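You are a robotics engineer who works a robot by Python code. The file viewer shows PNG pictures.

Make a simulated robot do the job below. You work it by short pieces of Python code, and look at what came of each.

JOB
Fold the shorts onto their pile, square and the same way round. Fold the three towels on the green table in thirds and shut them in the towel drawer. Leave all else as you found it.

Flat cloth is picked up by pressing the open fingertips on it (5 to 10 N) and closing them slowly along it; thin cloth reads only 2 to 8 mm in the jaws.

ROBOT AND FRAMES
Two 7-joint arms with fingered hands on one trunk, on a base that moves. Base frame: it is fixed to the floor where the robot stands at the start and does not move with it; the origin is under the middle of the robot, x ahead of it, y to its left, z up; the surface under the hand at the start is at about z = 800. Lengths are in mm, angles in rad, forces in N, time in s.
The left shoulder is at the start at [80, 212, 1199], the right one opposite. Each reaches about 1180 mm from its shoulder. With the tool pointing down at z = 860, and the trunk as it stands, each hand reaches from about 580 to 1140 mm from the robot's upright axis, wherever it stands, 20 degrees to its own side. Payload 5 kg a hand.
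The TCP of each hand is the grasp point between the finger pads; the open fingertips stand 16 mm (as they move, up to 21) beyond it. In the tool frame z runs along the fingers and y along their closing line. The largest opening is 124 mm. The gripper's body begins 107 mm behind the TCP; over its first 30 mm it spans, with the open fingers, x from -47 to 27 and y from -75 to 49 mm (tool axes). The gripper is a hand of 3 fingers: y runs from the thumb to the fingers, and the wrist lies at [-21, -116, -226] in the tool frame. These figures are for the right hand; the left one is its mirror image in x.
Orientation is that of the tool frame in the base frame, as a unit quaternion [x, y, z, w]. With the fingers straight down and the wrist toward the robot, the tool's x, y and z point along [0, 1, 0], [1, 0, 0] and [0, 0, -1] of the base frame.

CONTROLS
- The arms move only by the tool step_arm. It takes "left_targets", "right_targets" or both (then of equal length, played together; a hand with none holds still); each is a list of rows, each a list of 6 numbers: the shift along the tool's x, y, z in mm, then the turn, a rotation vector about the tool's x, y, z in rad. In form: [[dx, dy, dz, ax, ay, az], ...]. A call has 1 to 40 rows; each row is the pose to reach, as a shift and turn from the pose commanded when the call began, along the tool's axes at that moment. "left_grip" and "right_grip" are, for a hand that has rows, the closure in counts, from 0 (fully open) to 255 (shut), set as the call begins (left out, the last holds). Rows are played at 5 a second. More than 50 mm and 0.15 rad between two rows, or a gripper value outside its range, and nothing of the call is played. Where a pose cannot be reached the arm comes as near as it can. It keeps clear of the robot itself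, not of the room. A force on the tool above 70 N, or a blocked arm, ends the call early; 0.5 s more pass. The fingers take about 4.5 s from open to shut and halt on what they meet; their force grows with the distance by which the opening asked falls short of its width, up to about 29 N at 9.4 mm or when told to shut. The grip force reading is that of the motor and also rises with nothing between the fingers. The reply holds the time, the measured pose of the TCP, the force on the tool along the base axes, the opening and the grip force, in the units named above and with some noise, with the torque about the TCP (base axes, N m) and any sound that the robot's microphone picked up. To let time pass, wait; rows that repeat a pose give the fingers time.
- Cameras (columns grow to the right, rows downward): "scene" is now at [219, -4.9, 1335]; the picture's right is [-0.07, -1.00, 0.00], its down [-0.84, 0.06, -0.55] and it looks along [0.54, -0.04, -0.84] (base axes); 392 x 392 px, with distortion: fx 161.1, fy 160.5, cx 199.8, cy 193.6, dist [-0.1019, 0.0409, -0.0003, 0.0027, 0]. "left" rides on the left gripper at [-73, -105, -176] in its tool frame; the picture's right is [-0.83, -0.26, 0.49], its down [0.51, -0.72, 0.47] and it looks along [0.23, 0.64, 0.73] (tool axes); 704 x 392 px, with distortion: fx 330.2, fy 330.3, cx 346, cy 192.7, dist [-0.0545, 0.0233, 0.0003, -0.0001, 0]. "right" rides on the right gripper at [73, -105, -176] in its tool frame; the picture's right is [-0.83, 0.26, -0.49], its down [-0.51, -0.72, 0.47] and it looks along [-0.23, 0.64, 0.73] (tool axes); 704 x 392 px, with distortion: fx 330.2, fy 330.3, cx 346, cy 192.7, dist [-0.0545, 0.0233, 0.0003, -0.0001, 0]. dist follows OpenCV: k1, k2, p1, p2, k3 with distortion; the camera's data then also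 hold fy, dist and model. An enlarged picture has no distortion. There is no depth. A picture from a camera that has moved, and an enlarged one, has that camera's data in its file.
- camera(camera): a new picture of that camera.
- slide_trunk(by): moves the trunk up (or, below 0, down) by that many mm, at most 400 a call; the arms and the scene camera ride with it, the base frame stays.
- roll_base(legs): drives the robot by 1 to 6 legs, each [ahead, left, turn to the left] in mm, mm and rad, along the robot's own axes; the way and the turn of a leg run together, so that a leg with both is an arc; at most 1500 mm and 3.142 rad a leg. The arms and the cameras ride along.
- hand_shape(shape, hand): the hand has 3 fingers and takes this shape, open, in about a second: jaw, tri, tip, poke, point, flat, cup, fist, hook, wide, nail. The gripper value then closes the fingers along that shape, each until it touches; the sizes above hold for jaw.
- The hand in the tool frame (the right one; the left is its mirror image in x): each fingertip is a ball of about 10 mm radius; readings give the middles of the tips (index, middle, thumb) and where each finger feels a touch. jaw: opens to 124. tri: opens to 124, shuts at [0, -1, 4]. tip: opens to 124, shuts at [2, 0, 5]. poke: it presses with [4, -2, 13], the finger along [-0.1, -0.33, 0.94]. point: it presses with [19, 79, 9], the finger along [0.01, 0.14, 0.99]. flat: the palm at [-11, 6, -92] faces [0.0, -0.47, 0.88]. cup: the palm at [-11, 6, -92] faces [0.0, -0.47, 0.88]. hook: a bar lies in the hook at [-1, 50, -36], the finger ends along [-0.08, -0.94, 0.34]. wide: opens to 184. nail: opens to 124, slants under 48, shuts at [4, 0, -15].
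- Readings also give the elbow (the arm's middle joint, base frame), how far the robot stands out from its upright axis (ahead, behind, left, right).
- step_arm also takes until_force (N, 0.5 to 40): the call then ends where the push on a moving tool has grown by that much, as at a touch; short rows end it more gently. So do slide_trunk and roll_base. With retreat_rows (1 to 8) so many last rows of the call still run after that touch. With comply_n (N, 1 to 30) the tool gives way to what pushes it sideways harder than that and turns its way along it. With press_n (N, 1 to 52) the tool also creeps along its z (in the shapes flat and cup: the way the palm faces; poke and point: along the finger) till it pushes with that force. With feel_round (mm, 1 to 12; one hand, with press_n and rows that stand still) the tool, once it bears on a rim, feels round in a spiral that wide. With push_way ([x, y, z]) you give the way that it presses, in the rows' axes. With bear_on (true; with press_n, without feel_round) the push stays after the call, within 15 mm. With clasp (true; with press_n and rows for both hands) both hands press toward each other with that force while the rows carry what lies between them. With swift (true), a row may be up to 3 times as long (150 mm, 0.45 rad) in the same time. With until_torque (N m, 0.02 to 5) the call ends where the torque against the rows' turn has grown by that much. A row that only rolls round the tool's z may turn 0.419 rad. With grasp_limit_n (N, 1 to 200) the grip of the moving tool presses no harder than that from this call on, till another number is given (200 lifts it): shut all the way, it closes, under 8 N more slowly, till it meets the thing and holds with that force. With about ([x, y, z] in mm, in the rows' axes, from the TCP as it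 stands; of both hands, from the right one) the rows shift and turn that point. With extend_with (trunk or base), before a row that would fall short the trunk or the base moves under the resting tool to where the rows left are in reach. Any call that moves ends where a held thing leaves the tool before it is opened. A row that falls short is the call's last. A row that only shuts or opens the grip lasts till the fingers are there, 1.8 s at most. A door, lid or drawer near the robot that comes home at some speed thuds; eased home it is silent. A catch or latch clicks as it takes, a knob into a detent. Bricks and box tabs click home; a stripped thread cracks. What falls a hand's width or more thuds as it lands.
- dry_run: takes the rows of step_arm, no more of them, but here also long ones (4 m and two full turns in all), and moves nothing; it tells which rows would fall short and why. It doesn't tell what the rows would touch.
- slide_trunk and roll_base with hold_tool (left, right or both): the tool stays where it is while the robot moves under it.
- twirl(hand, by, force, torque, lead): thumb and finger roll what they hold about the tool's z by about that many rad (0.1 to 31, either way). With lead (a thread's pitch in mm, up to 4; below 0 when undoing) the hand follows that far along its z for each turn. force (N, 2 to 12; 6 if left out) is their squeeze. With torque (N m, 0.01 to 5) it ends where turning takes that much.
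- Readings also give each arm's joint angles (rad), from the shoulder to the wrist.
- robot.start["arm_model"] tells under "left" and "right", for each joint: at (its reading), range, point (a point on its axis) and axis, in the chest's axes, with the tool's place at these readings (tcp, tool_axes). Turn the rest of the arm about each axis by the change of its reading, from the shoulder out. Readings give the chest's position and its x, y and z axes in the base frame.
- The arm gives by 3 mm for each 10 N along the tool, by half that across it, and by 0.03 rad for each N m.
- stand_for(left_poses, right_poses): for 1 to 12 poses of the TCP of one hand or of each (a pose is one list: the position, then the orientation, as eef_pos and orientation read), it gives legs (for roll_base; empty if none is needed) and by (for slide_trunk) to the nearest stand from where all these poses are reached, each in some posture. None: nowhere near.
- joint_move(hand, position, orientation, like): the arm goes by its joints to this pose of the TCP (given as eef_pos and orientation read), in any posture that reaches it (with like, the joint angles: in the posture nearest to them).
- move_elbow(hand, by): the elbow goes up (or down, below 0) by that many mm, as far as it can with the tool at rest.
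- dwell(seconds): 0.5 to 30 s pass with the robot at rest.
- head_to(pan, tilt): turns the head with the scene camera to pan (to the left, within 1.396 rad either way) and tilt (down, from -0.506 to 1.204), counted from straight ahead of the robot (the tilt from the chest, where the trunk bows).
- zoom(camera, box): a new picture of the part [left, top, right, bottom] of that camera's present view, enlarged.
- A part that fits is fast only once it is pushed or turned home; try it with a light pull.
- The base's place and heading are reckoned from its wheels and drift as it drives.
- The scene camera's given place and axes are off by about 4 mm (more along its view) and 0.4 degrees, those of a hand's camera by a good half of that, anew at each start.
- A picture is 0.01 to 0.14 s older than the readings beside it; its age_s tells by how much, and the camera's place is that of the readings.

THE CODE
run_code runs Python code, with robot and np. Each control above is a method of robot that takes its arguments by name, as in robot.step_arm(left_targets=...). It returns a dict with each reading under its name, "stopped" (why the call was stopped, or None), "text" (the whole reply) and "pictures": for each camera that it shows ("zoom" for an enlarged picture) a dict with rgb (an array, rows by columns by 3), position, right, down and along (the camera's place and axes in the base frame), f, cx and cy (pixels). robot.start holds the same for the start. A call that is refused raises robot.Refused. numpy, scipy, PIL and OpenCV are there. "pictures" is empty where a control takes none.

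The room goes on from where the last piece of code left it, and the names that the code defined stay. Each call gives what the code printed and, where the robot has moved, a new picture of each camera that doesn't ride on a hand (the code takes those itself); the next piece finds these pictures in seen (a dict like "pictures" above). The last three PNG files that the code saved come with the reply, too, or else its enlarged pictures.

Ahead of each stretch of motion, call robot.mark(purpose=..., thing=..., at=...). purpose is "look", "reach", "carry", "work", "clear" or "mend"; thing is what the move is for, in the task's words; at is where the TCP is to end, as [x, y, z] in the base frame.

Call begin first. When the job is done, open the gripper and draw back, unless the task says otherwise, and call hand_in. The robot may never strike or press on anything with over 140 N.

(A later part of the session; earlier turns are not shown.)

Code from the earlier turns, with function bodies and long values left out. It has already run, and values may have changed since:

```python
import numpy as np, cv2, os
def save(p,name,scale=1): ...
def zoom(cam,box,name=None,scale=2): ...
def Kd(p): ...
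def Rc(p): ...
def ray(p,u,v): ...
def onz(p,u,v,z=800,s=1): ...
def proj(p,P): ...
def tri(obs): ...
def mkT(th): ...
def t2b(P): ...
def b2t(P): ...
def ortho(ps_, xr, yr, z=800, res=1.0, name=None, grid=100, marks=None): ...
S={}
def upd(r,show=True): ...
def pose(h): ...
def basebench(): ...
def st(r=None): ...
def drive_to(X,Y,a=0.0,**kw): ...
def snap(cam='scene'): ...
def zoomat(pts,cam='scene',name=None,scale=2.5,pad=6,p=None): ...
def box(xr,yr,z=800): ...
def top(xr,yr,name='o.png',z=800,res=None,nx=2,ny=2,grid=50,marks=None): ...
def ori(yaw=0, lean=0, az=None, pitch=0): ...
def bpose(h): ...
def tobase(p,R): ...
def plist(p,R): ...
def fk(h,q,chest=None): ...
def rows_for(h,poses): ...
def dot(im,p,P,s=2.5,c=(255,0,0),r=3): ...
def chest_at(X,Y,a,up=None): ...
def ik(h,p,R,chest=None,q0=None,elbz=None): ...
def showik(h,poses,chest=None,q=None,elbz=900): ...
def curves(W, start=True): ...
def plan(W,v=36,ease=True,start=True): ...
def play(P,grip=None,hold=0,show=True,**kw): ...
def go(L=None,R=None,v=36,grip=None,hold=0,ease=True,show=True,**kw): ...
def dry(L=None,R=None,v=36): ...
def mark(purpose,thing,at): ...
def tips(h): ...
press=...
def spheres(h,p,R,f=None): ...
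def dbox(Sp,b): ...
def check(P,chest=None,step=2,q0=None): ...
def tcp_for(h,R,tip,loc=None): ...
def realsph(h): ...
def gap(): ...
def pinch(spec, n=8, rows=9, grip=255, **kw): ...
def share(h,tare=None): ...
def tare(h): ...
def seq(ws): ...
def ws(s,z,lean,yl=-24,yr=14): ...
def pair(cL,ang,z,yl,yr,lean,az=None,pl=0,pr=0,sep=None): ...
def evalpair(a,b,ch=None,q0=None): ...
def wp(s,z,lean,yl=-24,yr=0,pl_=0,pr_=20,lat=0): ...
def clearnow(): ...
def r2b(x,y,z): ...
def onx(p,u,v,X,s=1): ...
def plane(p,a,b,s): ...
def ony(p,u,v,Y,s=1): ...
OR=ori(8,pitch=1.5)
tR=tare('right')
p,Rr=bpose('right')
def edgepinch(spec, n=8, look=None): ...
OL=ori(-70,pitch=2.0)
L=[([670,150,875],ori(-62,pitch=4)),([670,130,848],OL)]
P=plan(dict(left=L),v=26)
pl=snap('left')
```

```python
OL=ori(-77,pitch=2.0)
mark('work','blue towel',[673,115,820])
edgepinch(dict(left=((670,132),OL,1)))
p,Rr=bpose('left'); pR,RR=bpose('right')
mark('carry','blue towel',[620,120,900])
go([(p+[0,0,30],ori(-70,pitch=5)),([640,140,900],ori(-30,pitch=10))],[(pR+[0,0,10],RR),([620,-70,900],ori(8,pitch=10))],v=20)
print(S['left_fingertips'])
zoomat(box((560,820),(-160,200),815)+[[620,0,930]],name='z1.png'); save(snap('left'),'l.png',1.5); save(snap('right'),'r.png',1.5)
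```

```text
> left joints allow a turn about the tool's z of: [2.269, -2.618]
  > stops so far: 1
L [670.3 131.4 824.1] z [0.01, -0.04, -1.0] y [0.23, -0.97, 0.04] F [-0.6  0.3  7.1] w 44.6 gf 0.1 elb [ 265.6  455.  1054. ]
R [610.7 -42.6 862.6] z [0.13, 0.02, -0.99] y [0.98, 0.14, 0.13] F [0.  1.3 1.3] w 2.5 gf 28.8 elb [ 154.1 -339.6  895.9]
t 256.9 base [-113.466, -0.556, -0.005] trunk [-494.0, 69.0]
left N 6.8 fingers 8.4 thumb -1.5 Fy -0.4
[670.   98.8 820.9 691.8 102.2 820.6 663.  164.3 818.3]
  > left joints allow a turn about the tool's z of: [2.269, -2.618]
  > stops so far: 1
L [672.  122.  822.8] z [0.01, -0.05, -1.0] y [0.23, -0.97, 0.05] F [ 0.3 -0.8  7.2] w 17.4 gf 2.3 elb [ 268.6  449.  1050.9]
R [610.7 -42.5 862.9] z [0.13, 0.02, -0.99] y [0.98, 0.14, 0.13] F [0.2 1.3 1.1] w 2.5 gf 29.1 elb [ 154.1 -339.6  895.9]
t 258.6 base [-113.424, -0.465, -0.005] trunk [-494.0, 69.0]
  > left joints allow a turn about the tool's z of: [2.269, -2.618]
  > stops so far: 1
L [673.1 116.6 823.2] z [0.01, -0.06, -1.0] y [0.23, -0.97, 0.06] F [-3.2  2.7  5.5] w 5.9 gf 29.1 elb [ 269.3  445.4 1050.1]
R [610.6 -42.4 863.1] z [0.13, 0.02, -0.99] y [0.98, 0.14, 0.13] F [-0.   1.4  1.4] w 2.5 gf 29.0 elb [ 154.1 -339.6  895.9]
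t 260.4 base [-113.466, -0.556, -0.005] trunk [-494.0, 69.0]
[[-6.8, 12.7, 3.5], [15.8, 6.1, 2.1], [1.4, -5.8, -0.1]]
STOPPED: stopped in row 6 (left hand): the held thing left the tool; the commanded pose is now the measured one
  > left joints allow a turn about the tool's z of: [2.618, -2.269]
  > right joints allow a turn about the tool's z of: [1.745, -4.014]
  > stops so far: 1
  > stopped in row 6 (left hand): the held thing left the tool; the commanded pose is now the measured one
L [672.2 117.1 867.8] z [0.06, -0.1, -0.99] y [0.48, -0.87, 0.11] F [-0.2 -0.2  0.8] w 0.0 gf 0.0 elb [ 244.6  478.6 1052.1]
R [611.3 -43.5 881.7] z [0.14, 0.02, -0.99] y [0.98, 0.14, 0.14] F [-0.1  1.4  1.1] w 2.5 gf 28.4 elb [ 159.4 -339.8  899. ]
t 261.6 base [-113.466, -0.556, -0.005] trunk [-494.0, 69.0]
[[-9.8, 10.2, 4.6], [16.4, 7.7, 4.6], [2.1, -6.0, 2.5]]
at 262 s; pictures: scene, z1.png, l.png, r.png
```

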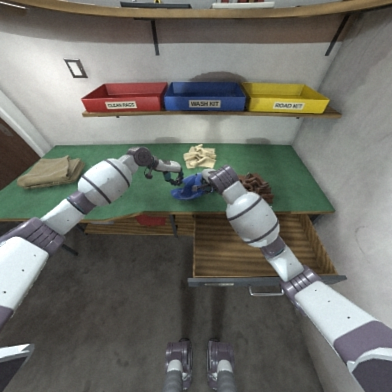

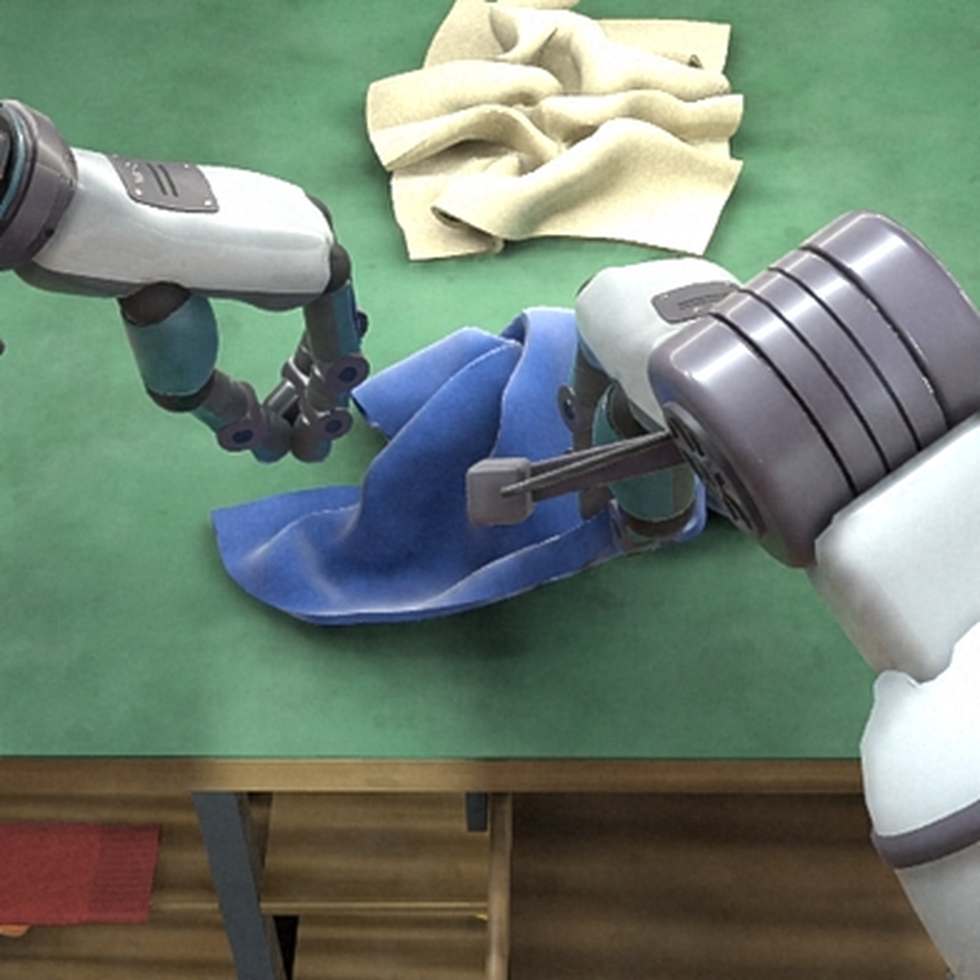

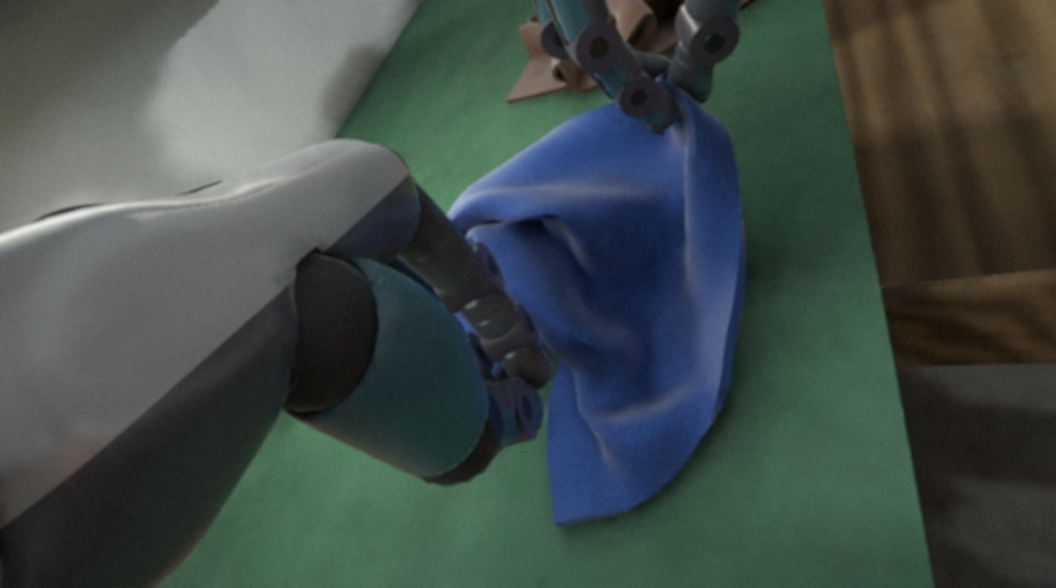

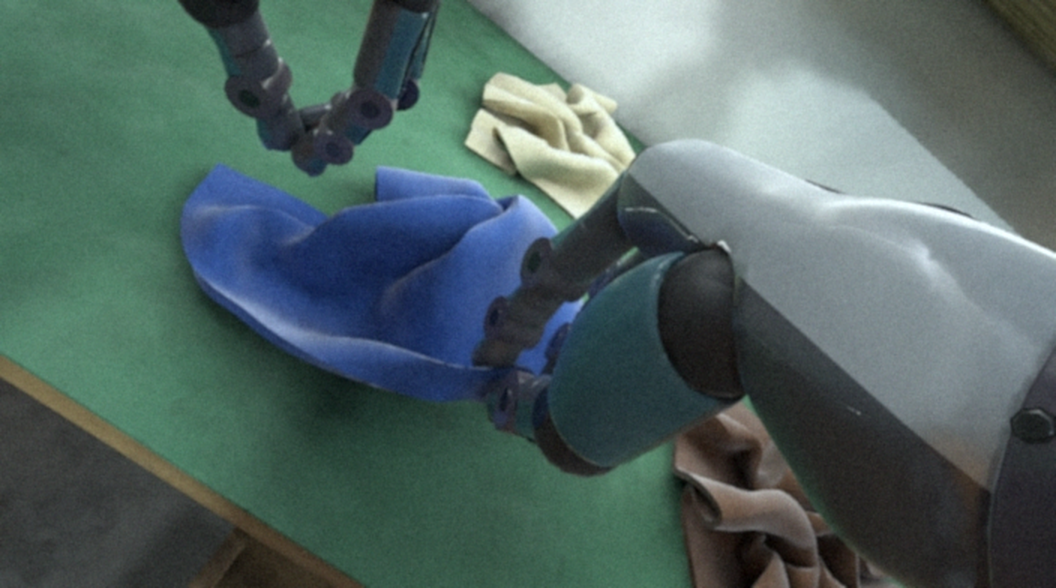

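```python
pl=snap('left'); ortho([pl],(580,760),(20,220),z=806,res=0.25,name='o.png',grid=25);
```

```text
at 262 s; pictures: o.png
```

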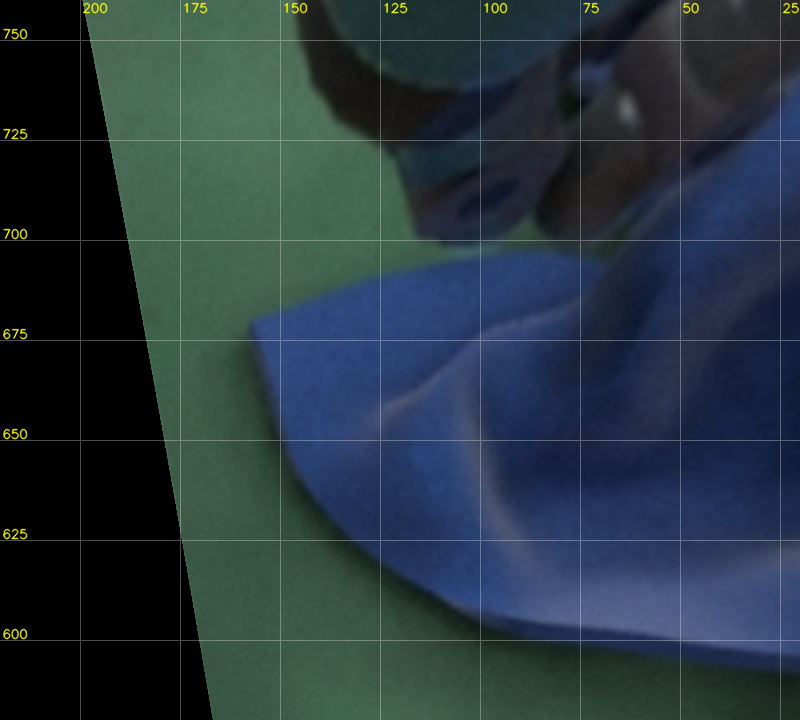

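```python
pR,RR=bpose('right'); pL,RL=bpose('left')
mark('mend','blue towel',[660,110,820])
P=plan(dict(left=[([665,125,862],ori(-62,pitch=1.5))],right=[([590,-88,862],ori(8,pitch=8))]),v=8)
play(P,grip=dict(left=145),hold=3)
pl=snap('left'); ortho([pl],(580,760),(20,220),z=806,res=0.25,name='o.png',grid=25,marks=tips('left'));
zoomat(box((560,820),(-160,200),815)+[[620,0,930]],name='z1.png');
```

```text
> left joints allow a turn about the tool's z of: [2.618, -3.142]
  > right joints allow a turn about the tool's z of: [1.92, -4.014]
  > stops so far: 1
L [665.6 124.2 861.4] z [0.01, -0.03, -1.0] y [0.47, -0.88, 0.03] F [-0.1 -0.4  0.2] w 51.8 gf 0.1 elb [ 252.5  476.3 1058.9]
R [590.6 -88.3 861.8] z [0.14, 0.02, -0.99] y [0.98, 0.14, 0.14] F [-0.1  1.5  1.1] w 0.0 gf 28.3 elb [ 124.  -376.4  893.9]
t 264.3 base [-113.424, -0.465, -0.005] trunk [-494.0, 69.0]
at 265 s; pictures: scene, o.png, z1.png
```

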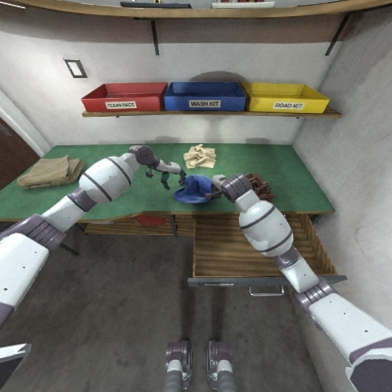

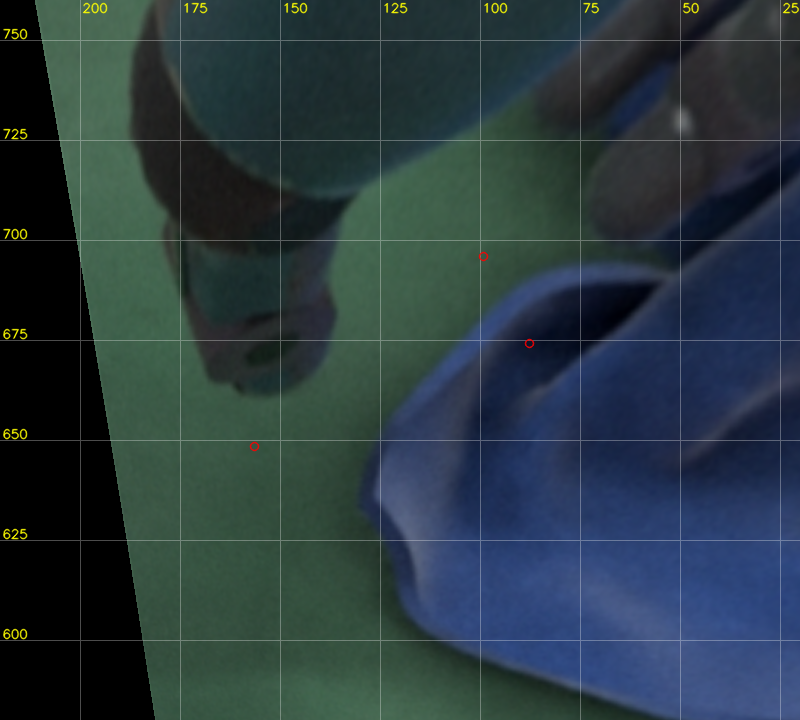

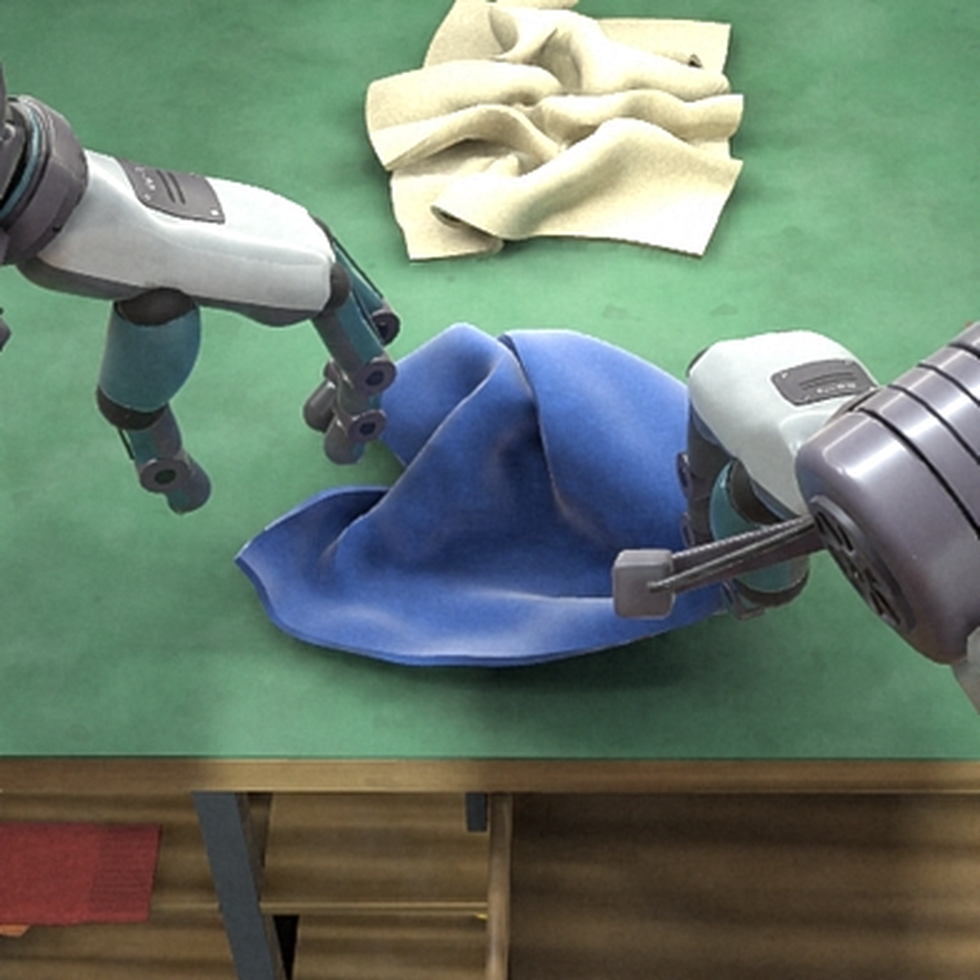

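```python
st()
```

```text
L [665.6 124.2 861.4] z [0.01, -0.03, -1.0] y [0.47, -0.88, 0.03] F [-0.1 -0.4  0.2] w 51.8 gf 0.1 elb [ 252.5  476.3 1058.9]
R [590.6 -88.3 861.8] z [0.14, 0.02, -0.99] y [0.98, 0.14, 0.14] F [-0.1  1.5  1.1] w 0.0 gf 28.3 elb [ 124.  -376.4  893.9]
t 264.3 base [-113.424, -0.465, -0.005] trunk [-494.0, 69.0]
at 265 s; pictures: none, as the robot has not moved
```

```python
pl=snap('left'); pr=snap('right'); ps=snap()
save(pl,'l.png',1.6); save(pr,'r.png',1.6)
pz=zoomat(box((540,830),(-160,200),810),name='z.png',scale=2.5,p=ps)
```

```text
at 265 s; pictures: l.png, r.png, z.png
```

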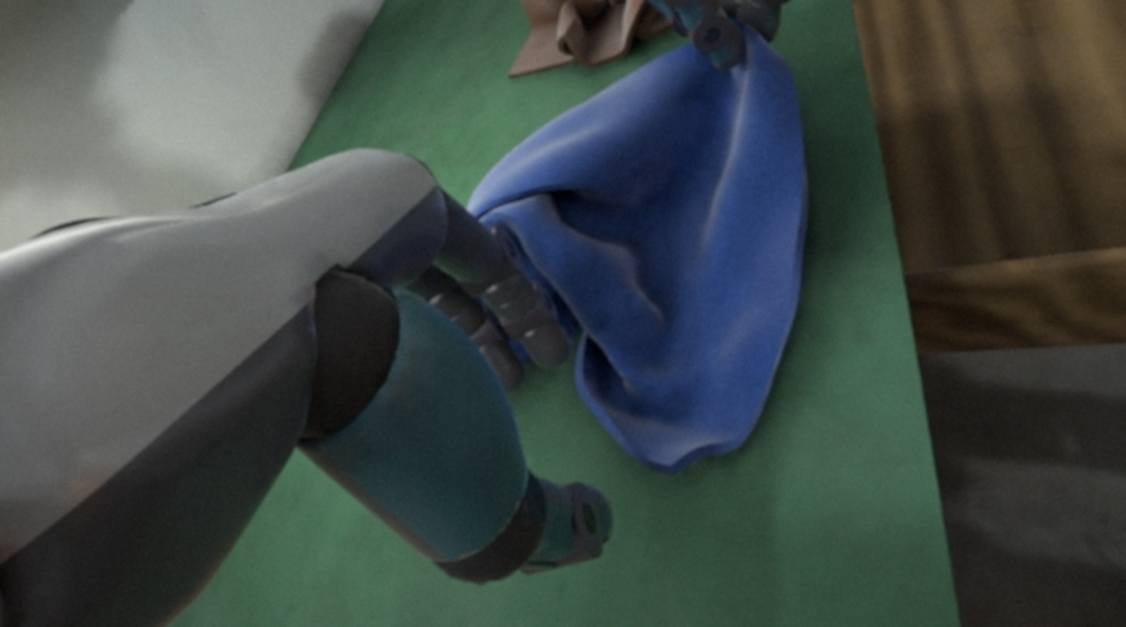

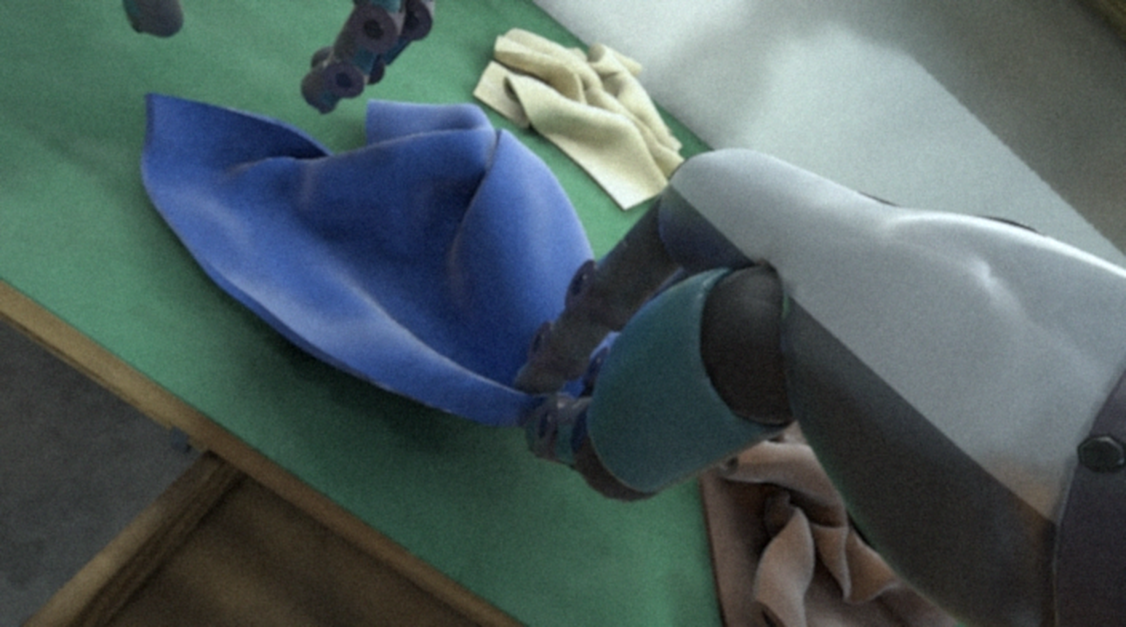

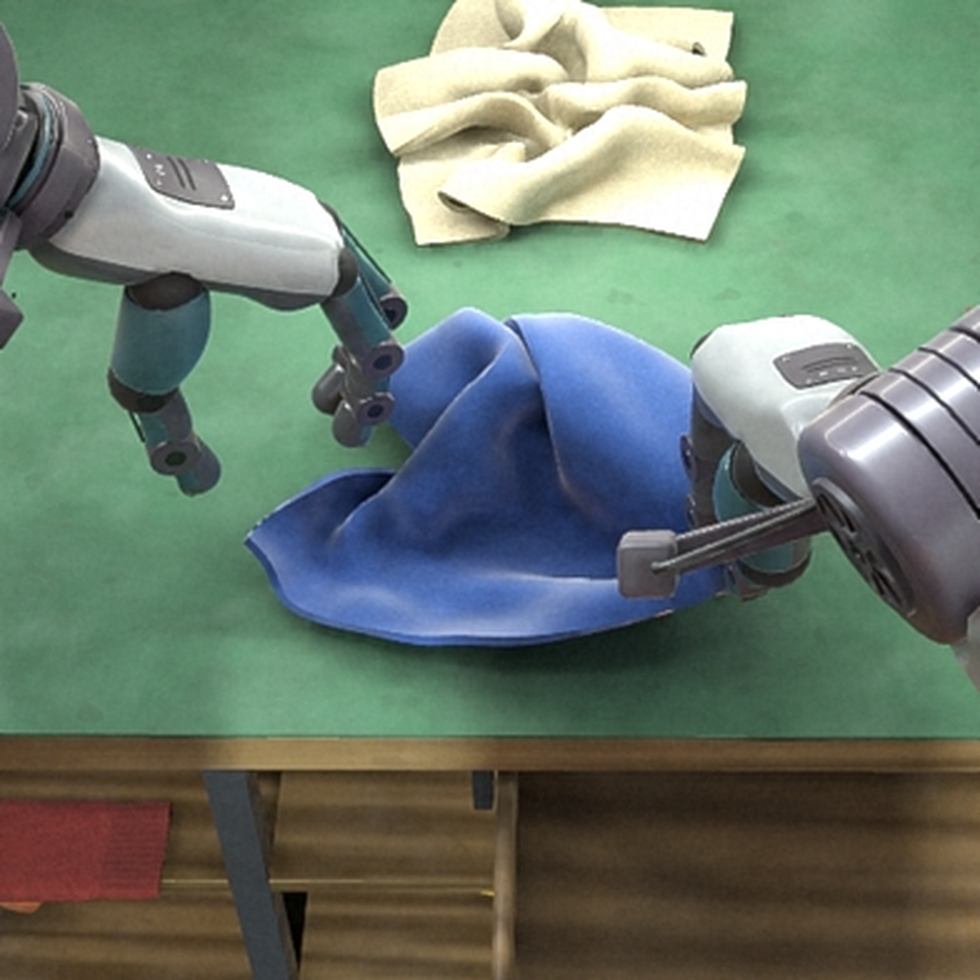

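```python
X,e=tri([(pz,246,541,2.5),(pl,672,470,1.6),(pr,148,96,1.6)]); print(b2t(X),e)
X,e=tri([(pz,246,541,2.5),(pr,148,96,1.6)]); print(b2t(X),e)
X,e=tri([(pl,672,470,1.6),(pr,148,96,1.6)]); print(b2t(X),e)
# bend of short edge
X,e=tri([(pz,290,608,2.5),(pl,745,445,1.6),(pr,143,180,1.6)]); print('short',b2t(X),e)
X,e=tri([(pz,335,473,2.5),(pl,580,390,1.6),(pr,280,122,1.6)]); print('long',b2t(X),e)
print(tips('left'))
z1=zoom('left',[330,190,500,310],'a.png',1.8); z2=zoom('right',[50,20,250,150],'b.png',1.8)
z3=zoomat(box((590,700),(60,170),815),name='c.png',scale=2,p=ps)
```

```text
[623.8 136.1 835. ] [2.7, 0.2, 2.6]
[623.4 135.9 835.4] [2.6, 2.6]
[624.3 136.  836.8] [1.1, 1.1]
short [603.3 117.4 810.3] [1.8, 1.4, 2.9]
long [669.3 100.3 832. ] [3.2, 2.8, 1.3]
[[674.2  87.7 857.7]
 [696.1  99.2 857.5]
 [648.5 156.5 856. ]]
at 265 s; pictures: a.png, b.png, c.png
```

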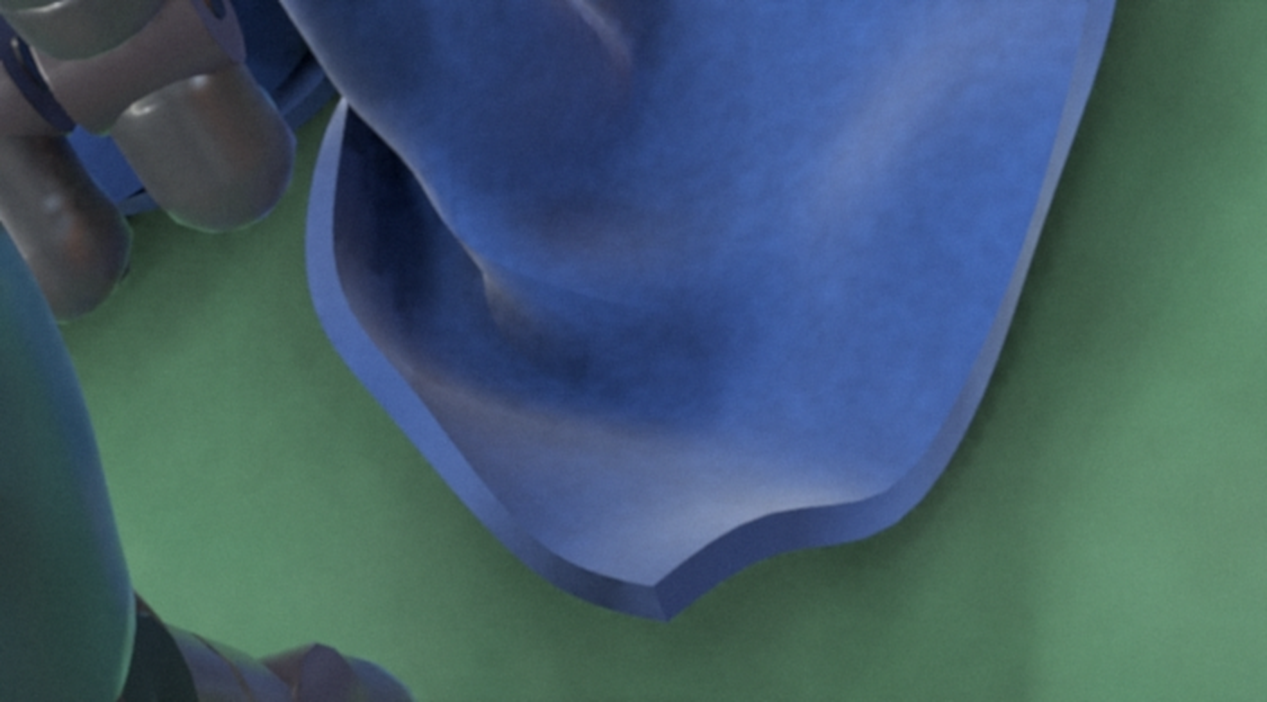

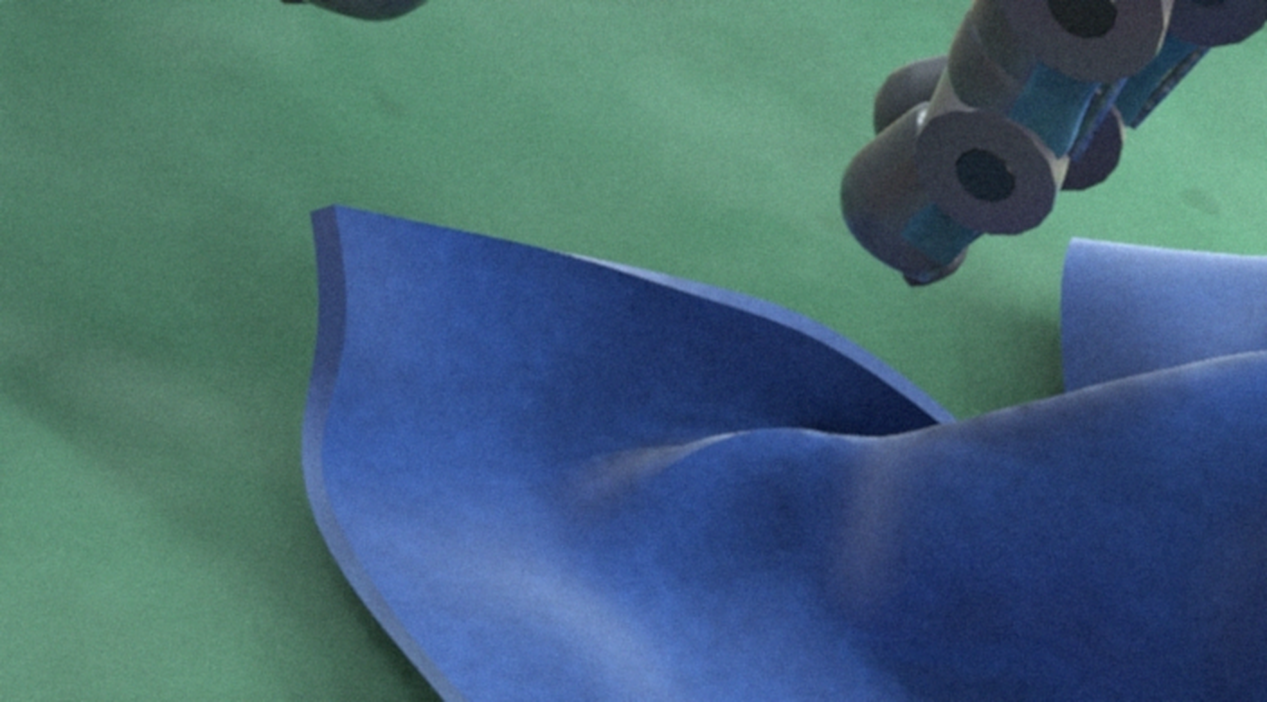

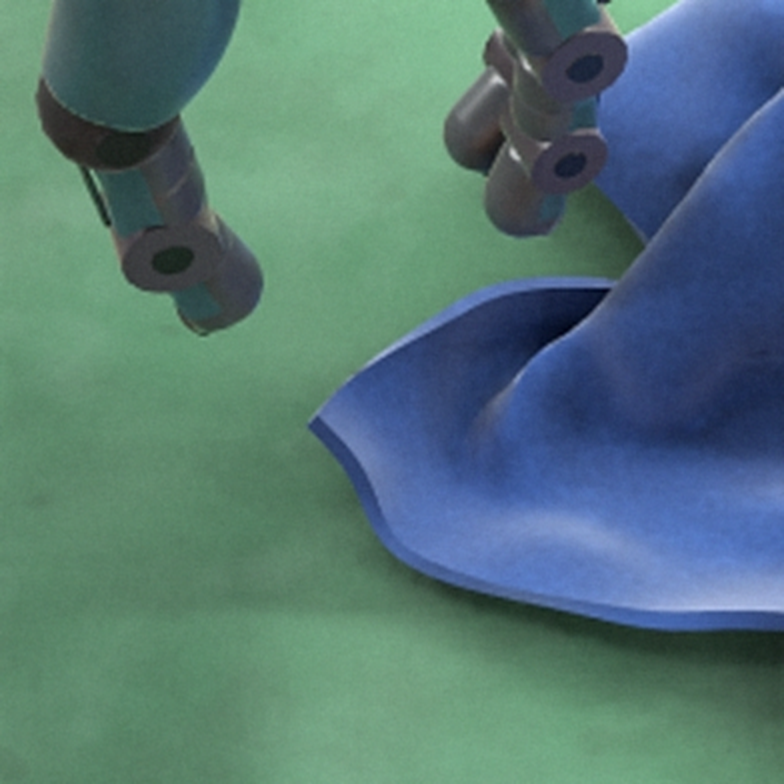

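```python
RL=ori(-84,pitch=4)
W={'left':[(np.array([632,124,859.]),ori(-78,pitch=3.5)),(np.array([618,123,850.]),RL),(np.array([617.5,122.5,829.]),RL)]}
P=plan(W,v=22); check(P)
for p,R in P['left']: print(np.round(p))
```

```text
left ik err 0.0 margin 0.82 end elbow [ 240.8  475.9 1044.5]
   ('left', 'table') (30, 'row', 7, 'sph', 11)
[661. 124. 861.]
[654. 124. 861.]
[645. 124. 861.]
[637. 124. 860.]
[628. 124. 858.]
[618. 123. 851.]
[618. 123. 839.]
[618. 122. 829.]
at 265 s; pictures: none, as the robot has not moved
```

```python
mark('mend','blue towel corner',[617.5,122.5,822])
TL=tare('left')
play(P,grip=160)
press(['left'],5,5)
share('left',TL); print(tips('left'))
pl=snap('left'); pr=snap('right')
z1=zoom('left',[250,150,500,340],'a.png',1.5); z2=zoom('right',[30,0,280,170],'b.png',1.5)
z3=zoomat(box((580,700),(50,180),815),name='c.png',scale=2)
```

```text
> left joints allow a turn about the tool's z of: [2.269, -2.618]
  > stops so far: 1
L [617.5 122.7 829.3] z [0.0, -0.07, -1.0] y [0.11, -0.99, 0.07] F [-0.2 -0.4  0.3] w 47.1 gf 0.0 elb [ 241.1  475.8 1044. ]
R [590.6 -88.3 862. ] z [0.14, 0.02, -0.99] y [0.98, 0.14, 0.14] F [-0.   1.7  0.9] w 0.0 gf 29.3 elb [ 124.  -376.4  893.9]
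t 266.8 base [-113.424, -0.465, -0.005] trunk [-494.0, 69.0]
  > left joints allow a turn about the tool's z of: [2.269, -2.618]
  > stops so far: 1
L [617.7 122.4 822.7] z [0.01, -0.07, -1.0] y [0.11, -0.99, 0.07] F [ 0.8 -0.2  3.8] w 47.4 gf 0.0 elb [ 240.4  473.9 1041.8]
R [590.4 -88.3 862.1] z [0.14, 0.02, -0.99] y [0.98, 0.14, 0.14] F [-0.1  1.6  1.4] w 0.0 gf 28.8 elb [ 124.  -376.4  893.9]
t 268.0 base [-113.424, -0.465, -0.005] trunk [-494.0, 69.0]
left N 3.6 fingers -0.8 thumb 4.4 Fy 0.2
[[612.6  88.3 820.7]
 [637.4  91.8 819.5]
 [613.  155.8 817.2]]
at 268 s; pictures: scene, a.png, b.png, c.png
```

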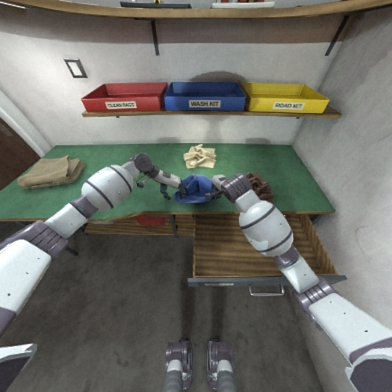

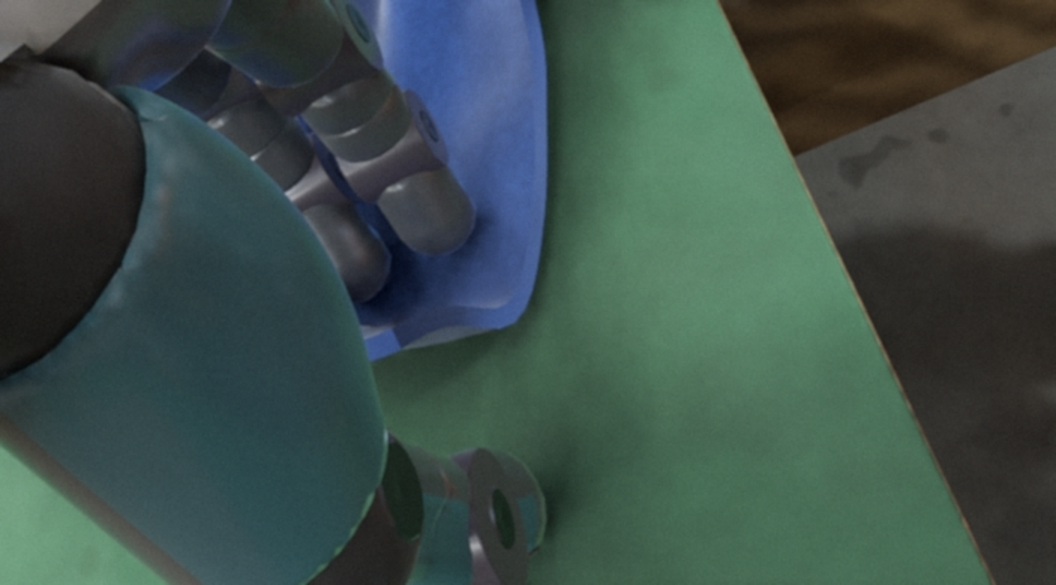

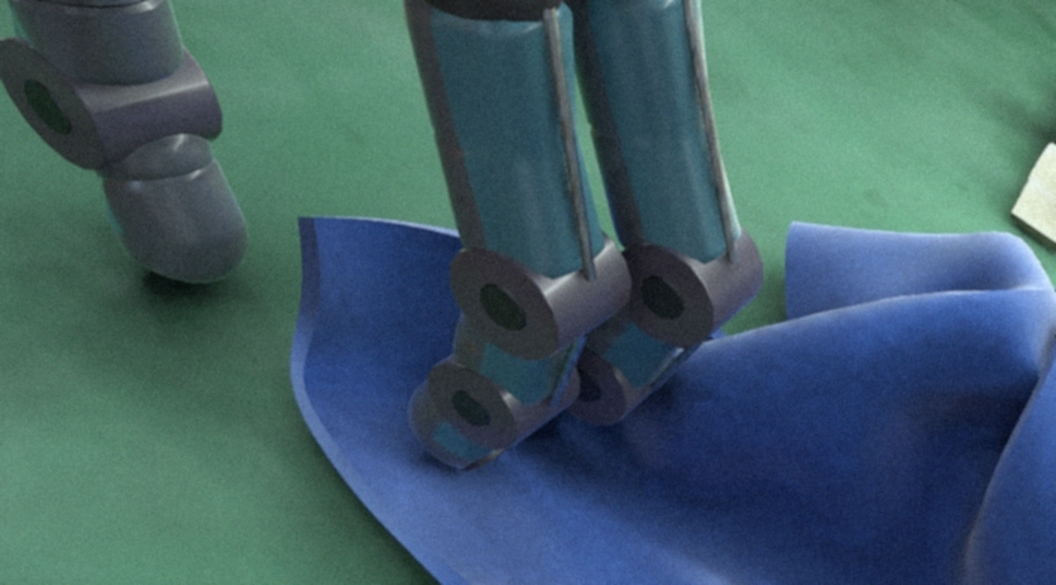

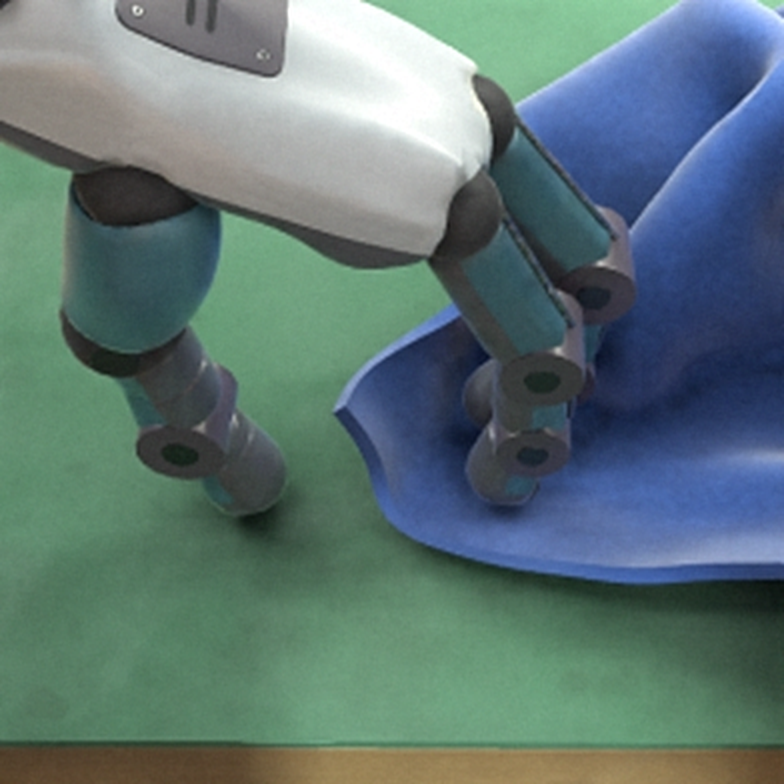

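```python
rows=[[5*min(1,(i+1)/5),6*min(1,(i+1)/6),0,0,0,0] for i in range(8)]
r=robot.step_arm(left_targets=rows,left_grip=255,press_n=4); upd(r)
print(S['left_fingertips'])
z2=zoom('right',[30,0,280,170],'b.png',1.5)
z3=zoomat(box((580,700),(50,180),815),name='c.png',scale=2)
z1=zoom('left',[250,150,500,340],'a.png',1.5)
```

```text
> left joints allow a turn about the tool's z of: [2.269, -2.618]
  > stops so far: 1
L [623.1 115.1 822.9] z [0.01, -0.07, -1.0] y [0.11, -0.99, 0.07] F [-0.6 -3.6  5.5] w 0.0 gf 5.2 elb [ 245.3  467.6 1041.2]
R [590.3 -88.6 861.9] z [0.14, 0.02, -0.99] y [0.98, 0.14, 0.14] F [-0.   2.3  1. ] w 0.0 gf 29.0 elb [ 124.  -376.4  893.9]
t 270.1 base [-113.466, -0.556, -0.005] trunk [-494.0, 69.0]
[[-9.2, 4.9, 5.2], [15.4, 9.1, 6.5], [0.4, -14.4, 5.4]]
at 270 s; pictures: scene, b.png, c.png, a.png
```

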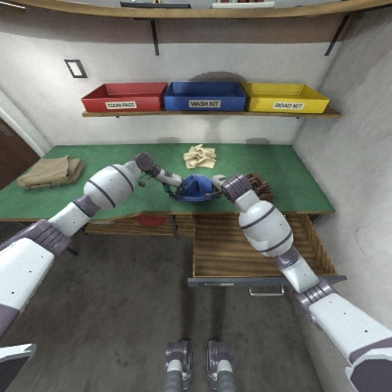

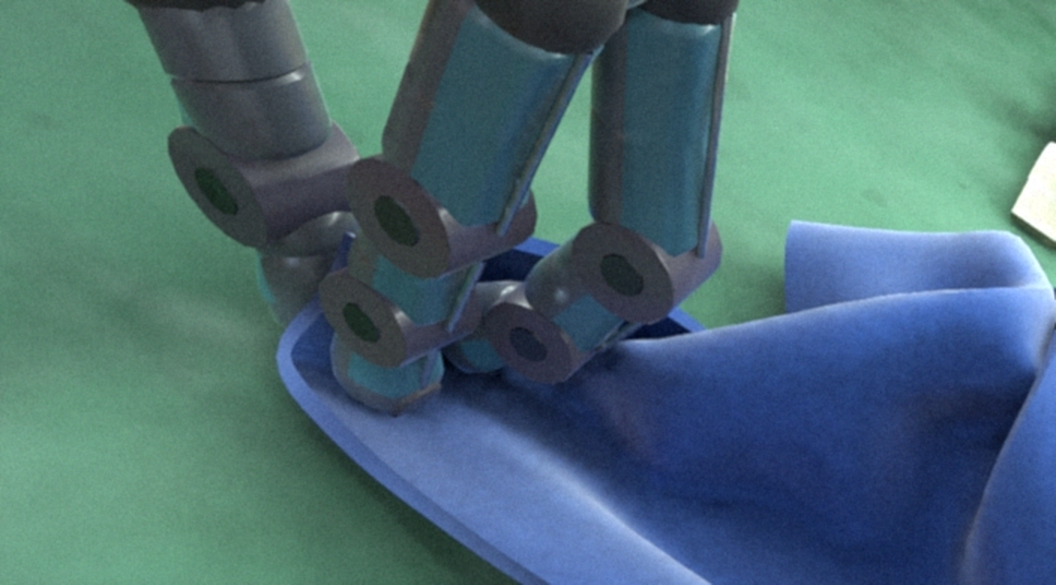

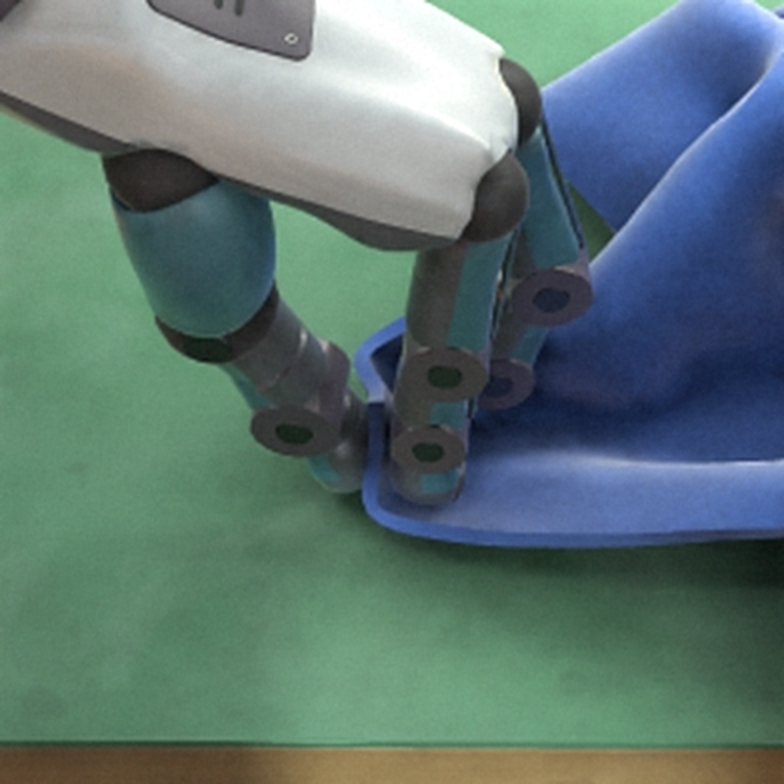

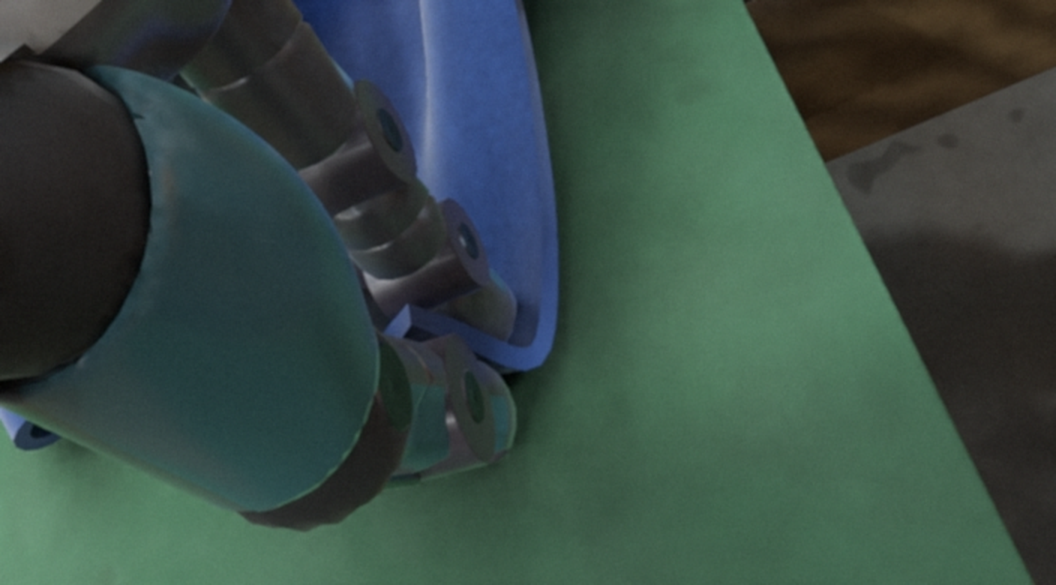

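```python
W={'left':[(np.array([620,114,865.]),ori(-74,pitch=6)),(np.array([595,106,960.]),ori(-52,pitch=20)),(np.array([570,103,1090.]),ori(-32,pitch=42))],
   'right':[(np.array([592,-92,885.]),ori(10,pitch=10)),(np.array([588,-108,965.]),ori(18,pitch=22)),(np.array([570,-120,1090.]),ori(25,pitch=42))]}
P=plan(W,v=30); check(P)
mark('work','blue towel',[570,103,1090])
play(P)
ps=snap(); z3=zoomat(box((520,800),(-200,200),950),name='c.png',scale=2.4,p=ps)
save(snap('left'),'l.png',1.4); save(snap('right'),'r.png',1.4)
```

```text
left ik err 0.0 margin 0.26 end elbow [ 92.2 497.7 956. ]
right ik err 0.0 margin 0.22 end elbow [  85.2 -479.2  933.3]
   ('left', 'table') (36, 'row', 0, 'sph', 11)
   arms apart 125
  > left joints allow a turn about the tool's z of: [4.887, -2.094]
  > right joints allow a turn about the tool's z of: [2.094, -4.887]
  > stops so far: 1
L [ 570.3  103.4 1088.1] z [0.57, -0.35, -0.75] y [0.63, -0.4, 0.67] F [-0.1 -1.3  0.1] w 0.0 gf 29.6 elb [ 97.6 524.6 981.1]
R [ 570.3 -119.1 1089.4] z [0.61, 0.28, -0.75] y [0.68, 0.32, 0.67] F [0.  2.2 0.1] w 0.0 gf 29.4 elb [  87.1 -479.3  933.2]
t 273.6 base [-113.424, -0.465, -0.005] trunk [-494.0, 69.0]
at 275 s; pictures: scene, c.png, l.png, r.png
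```

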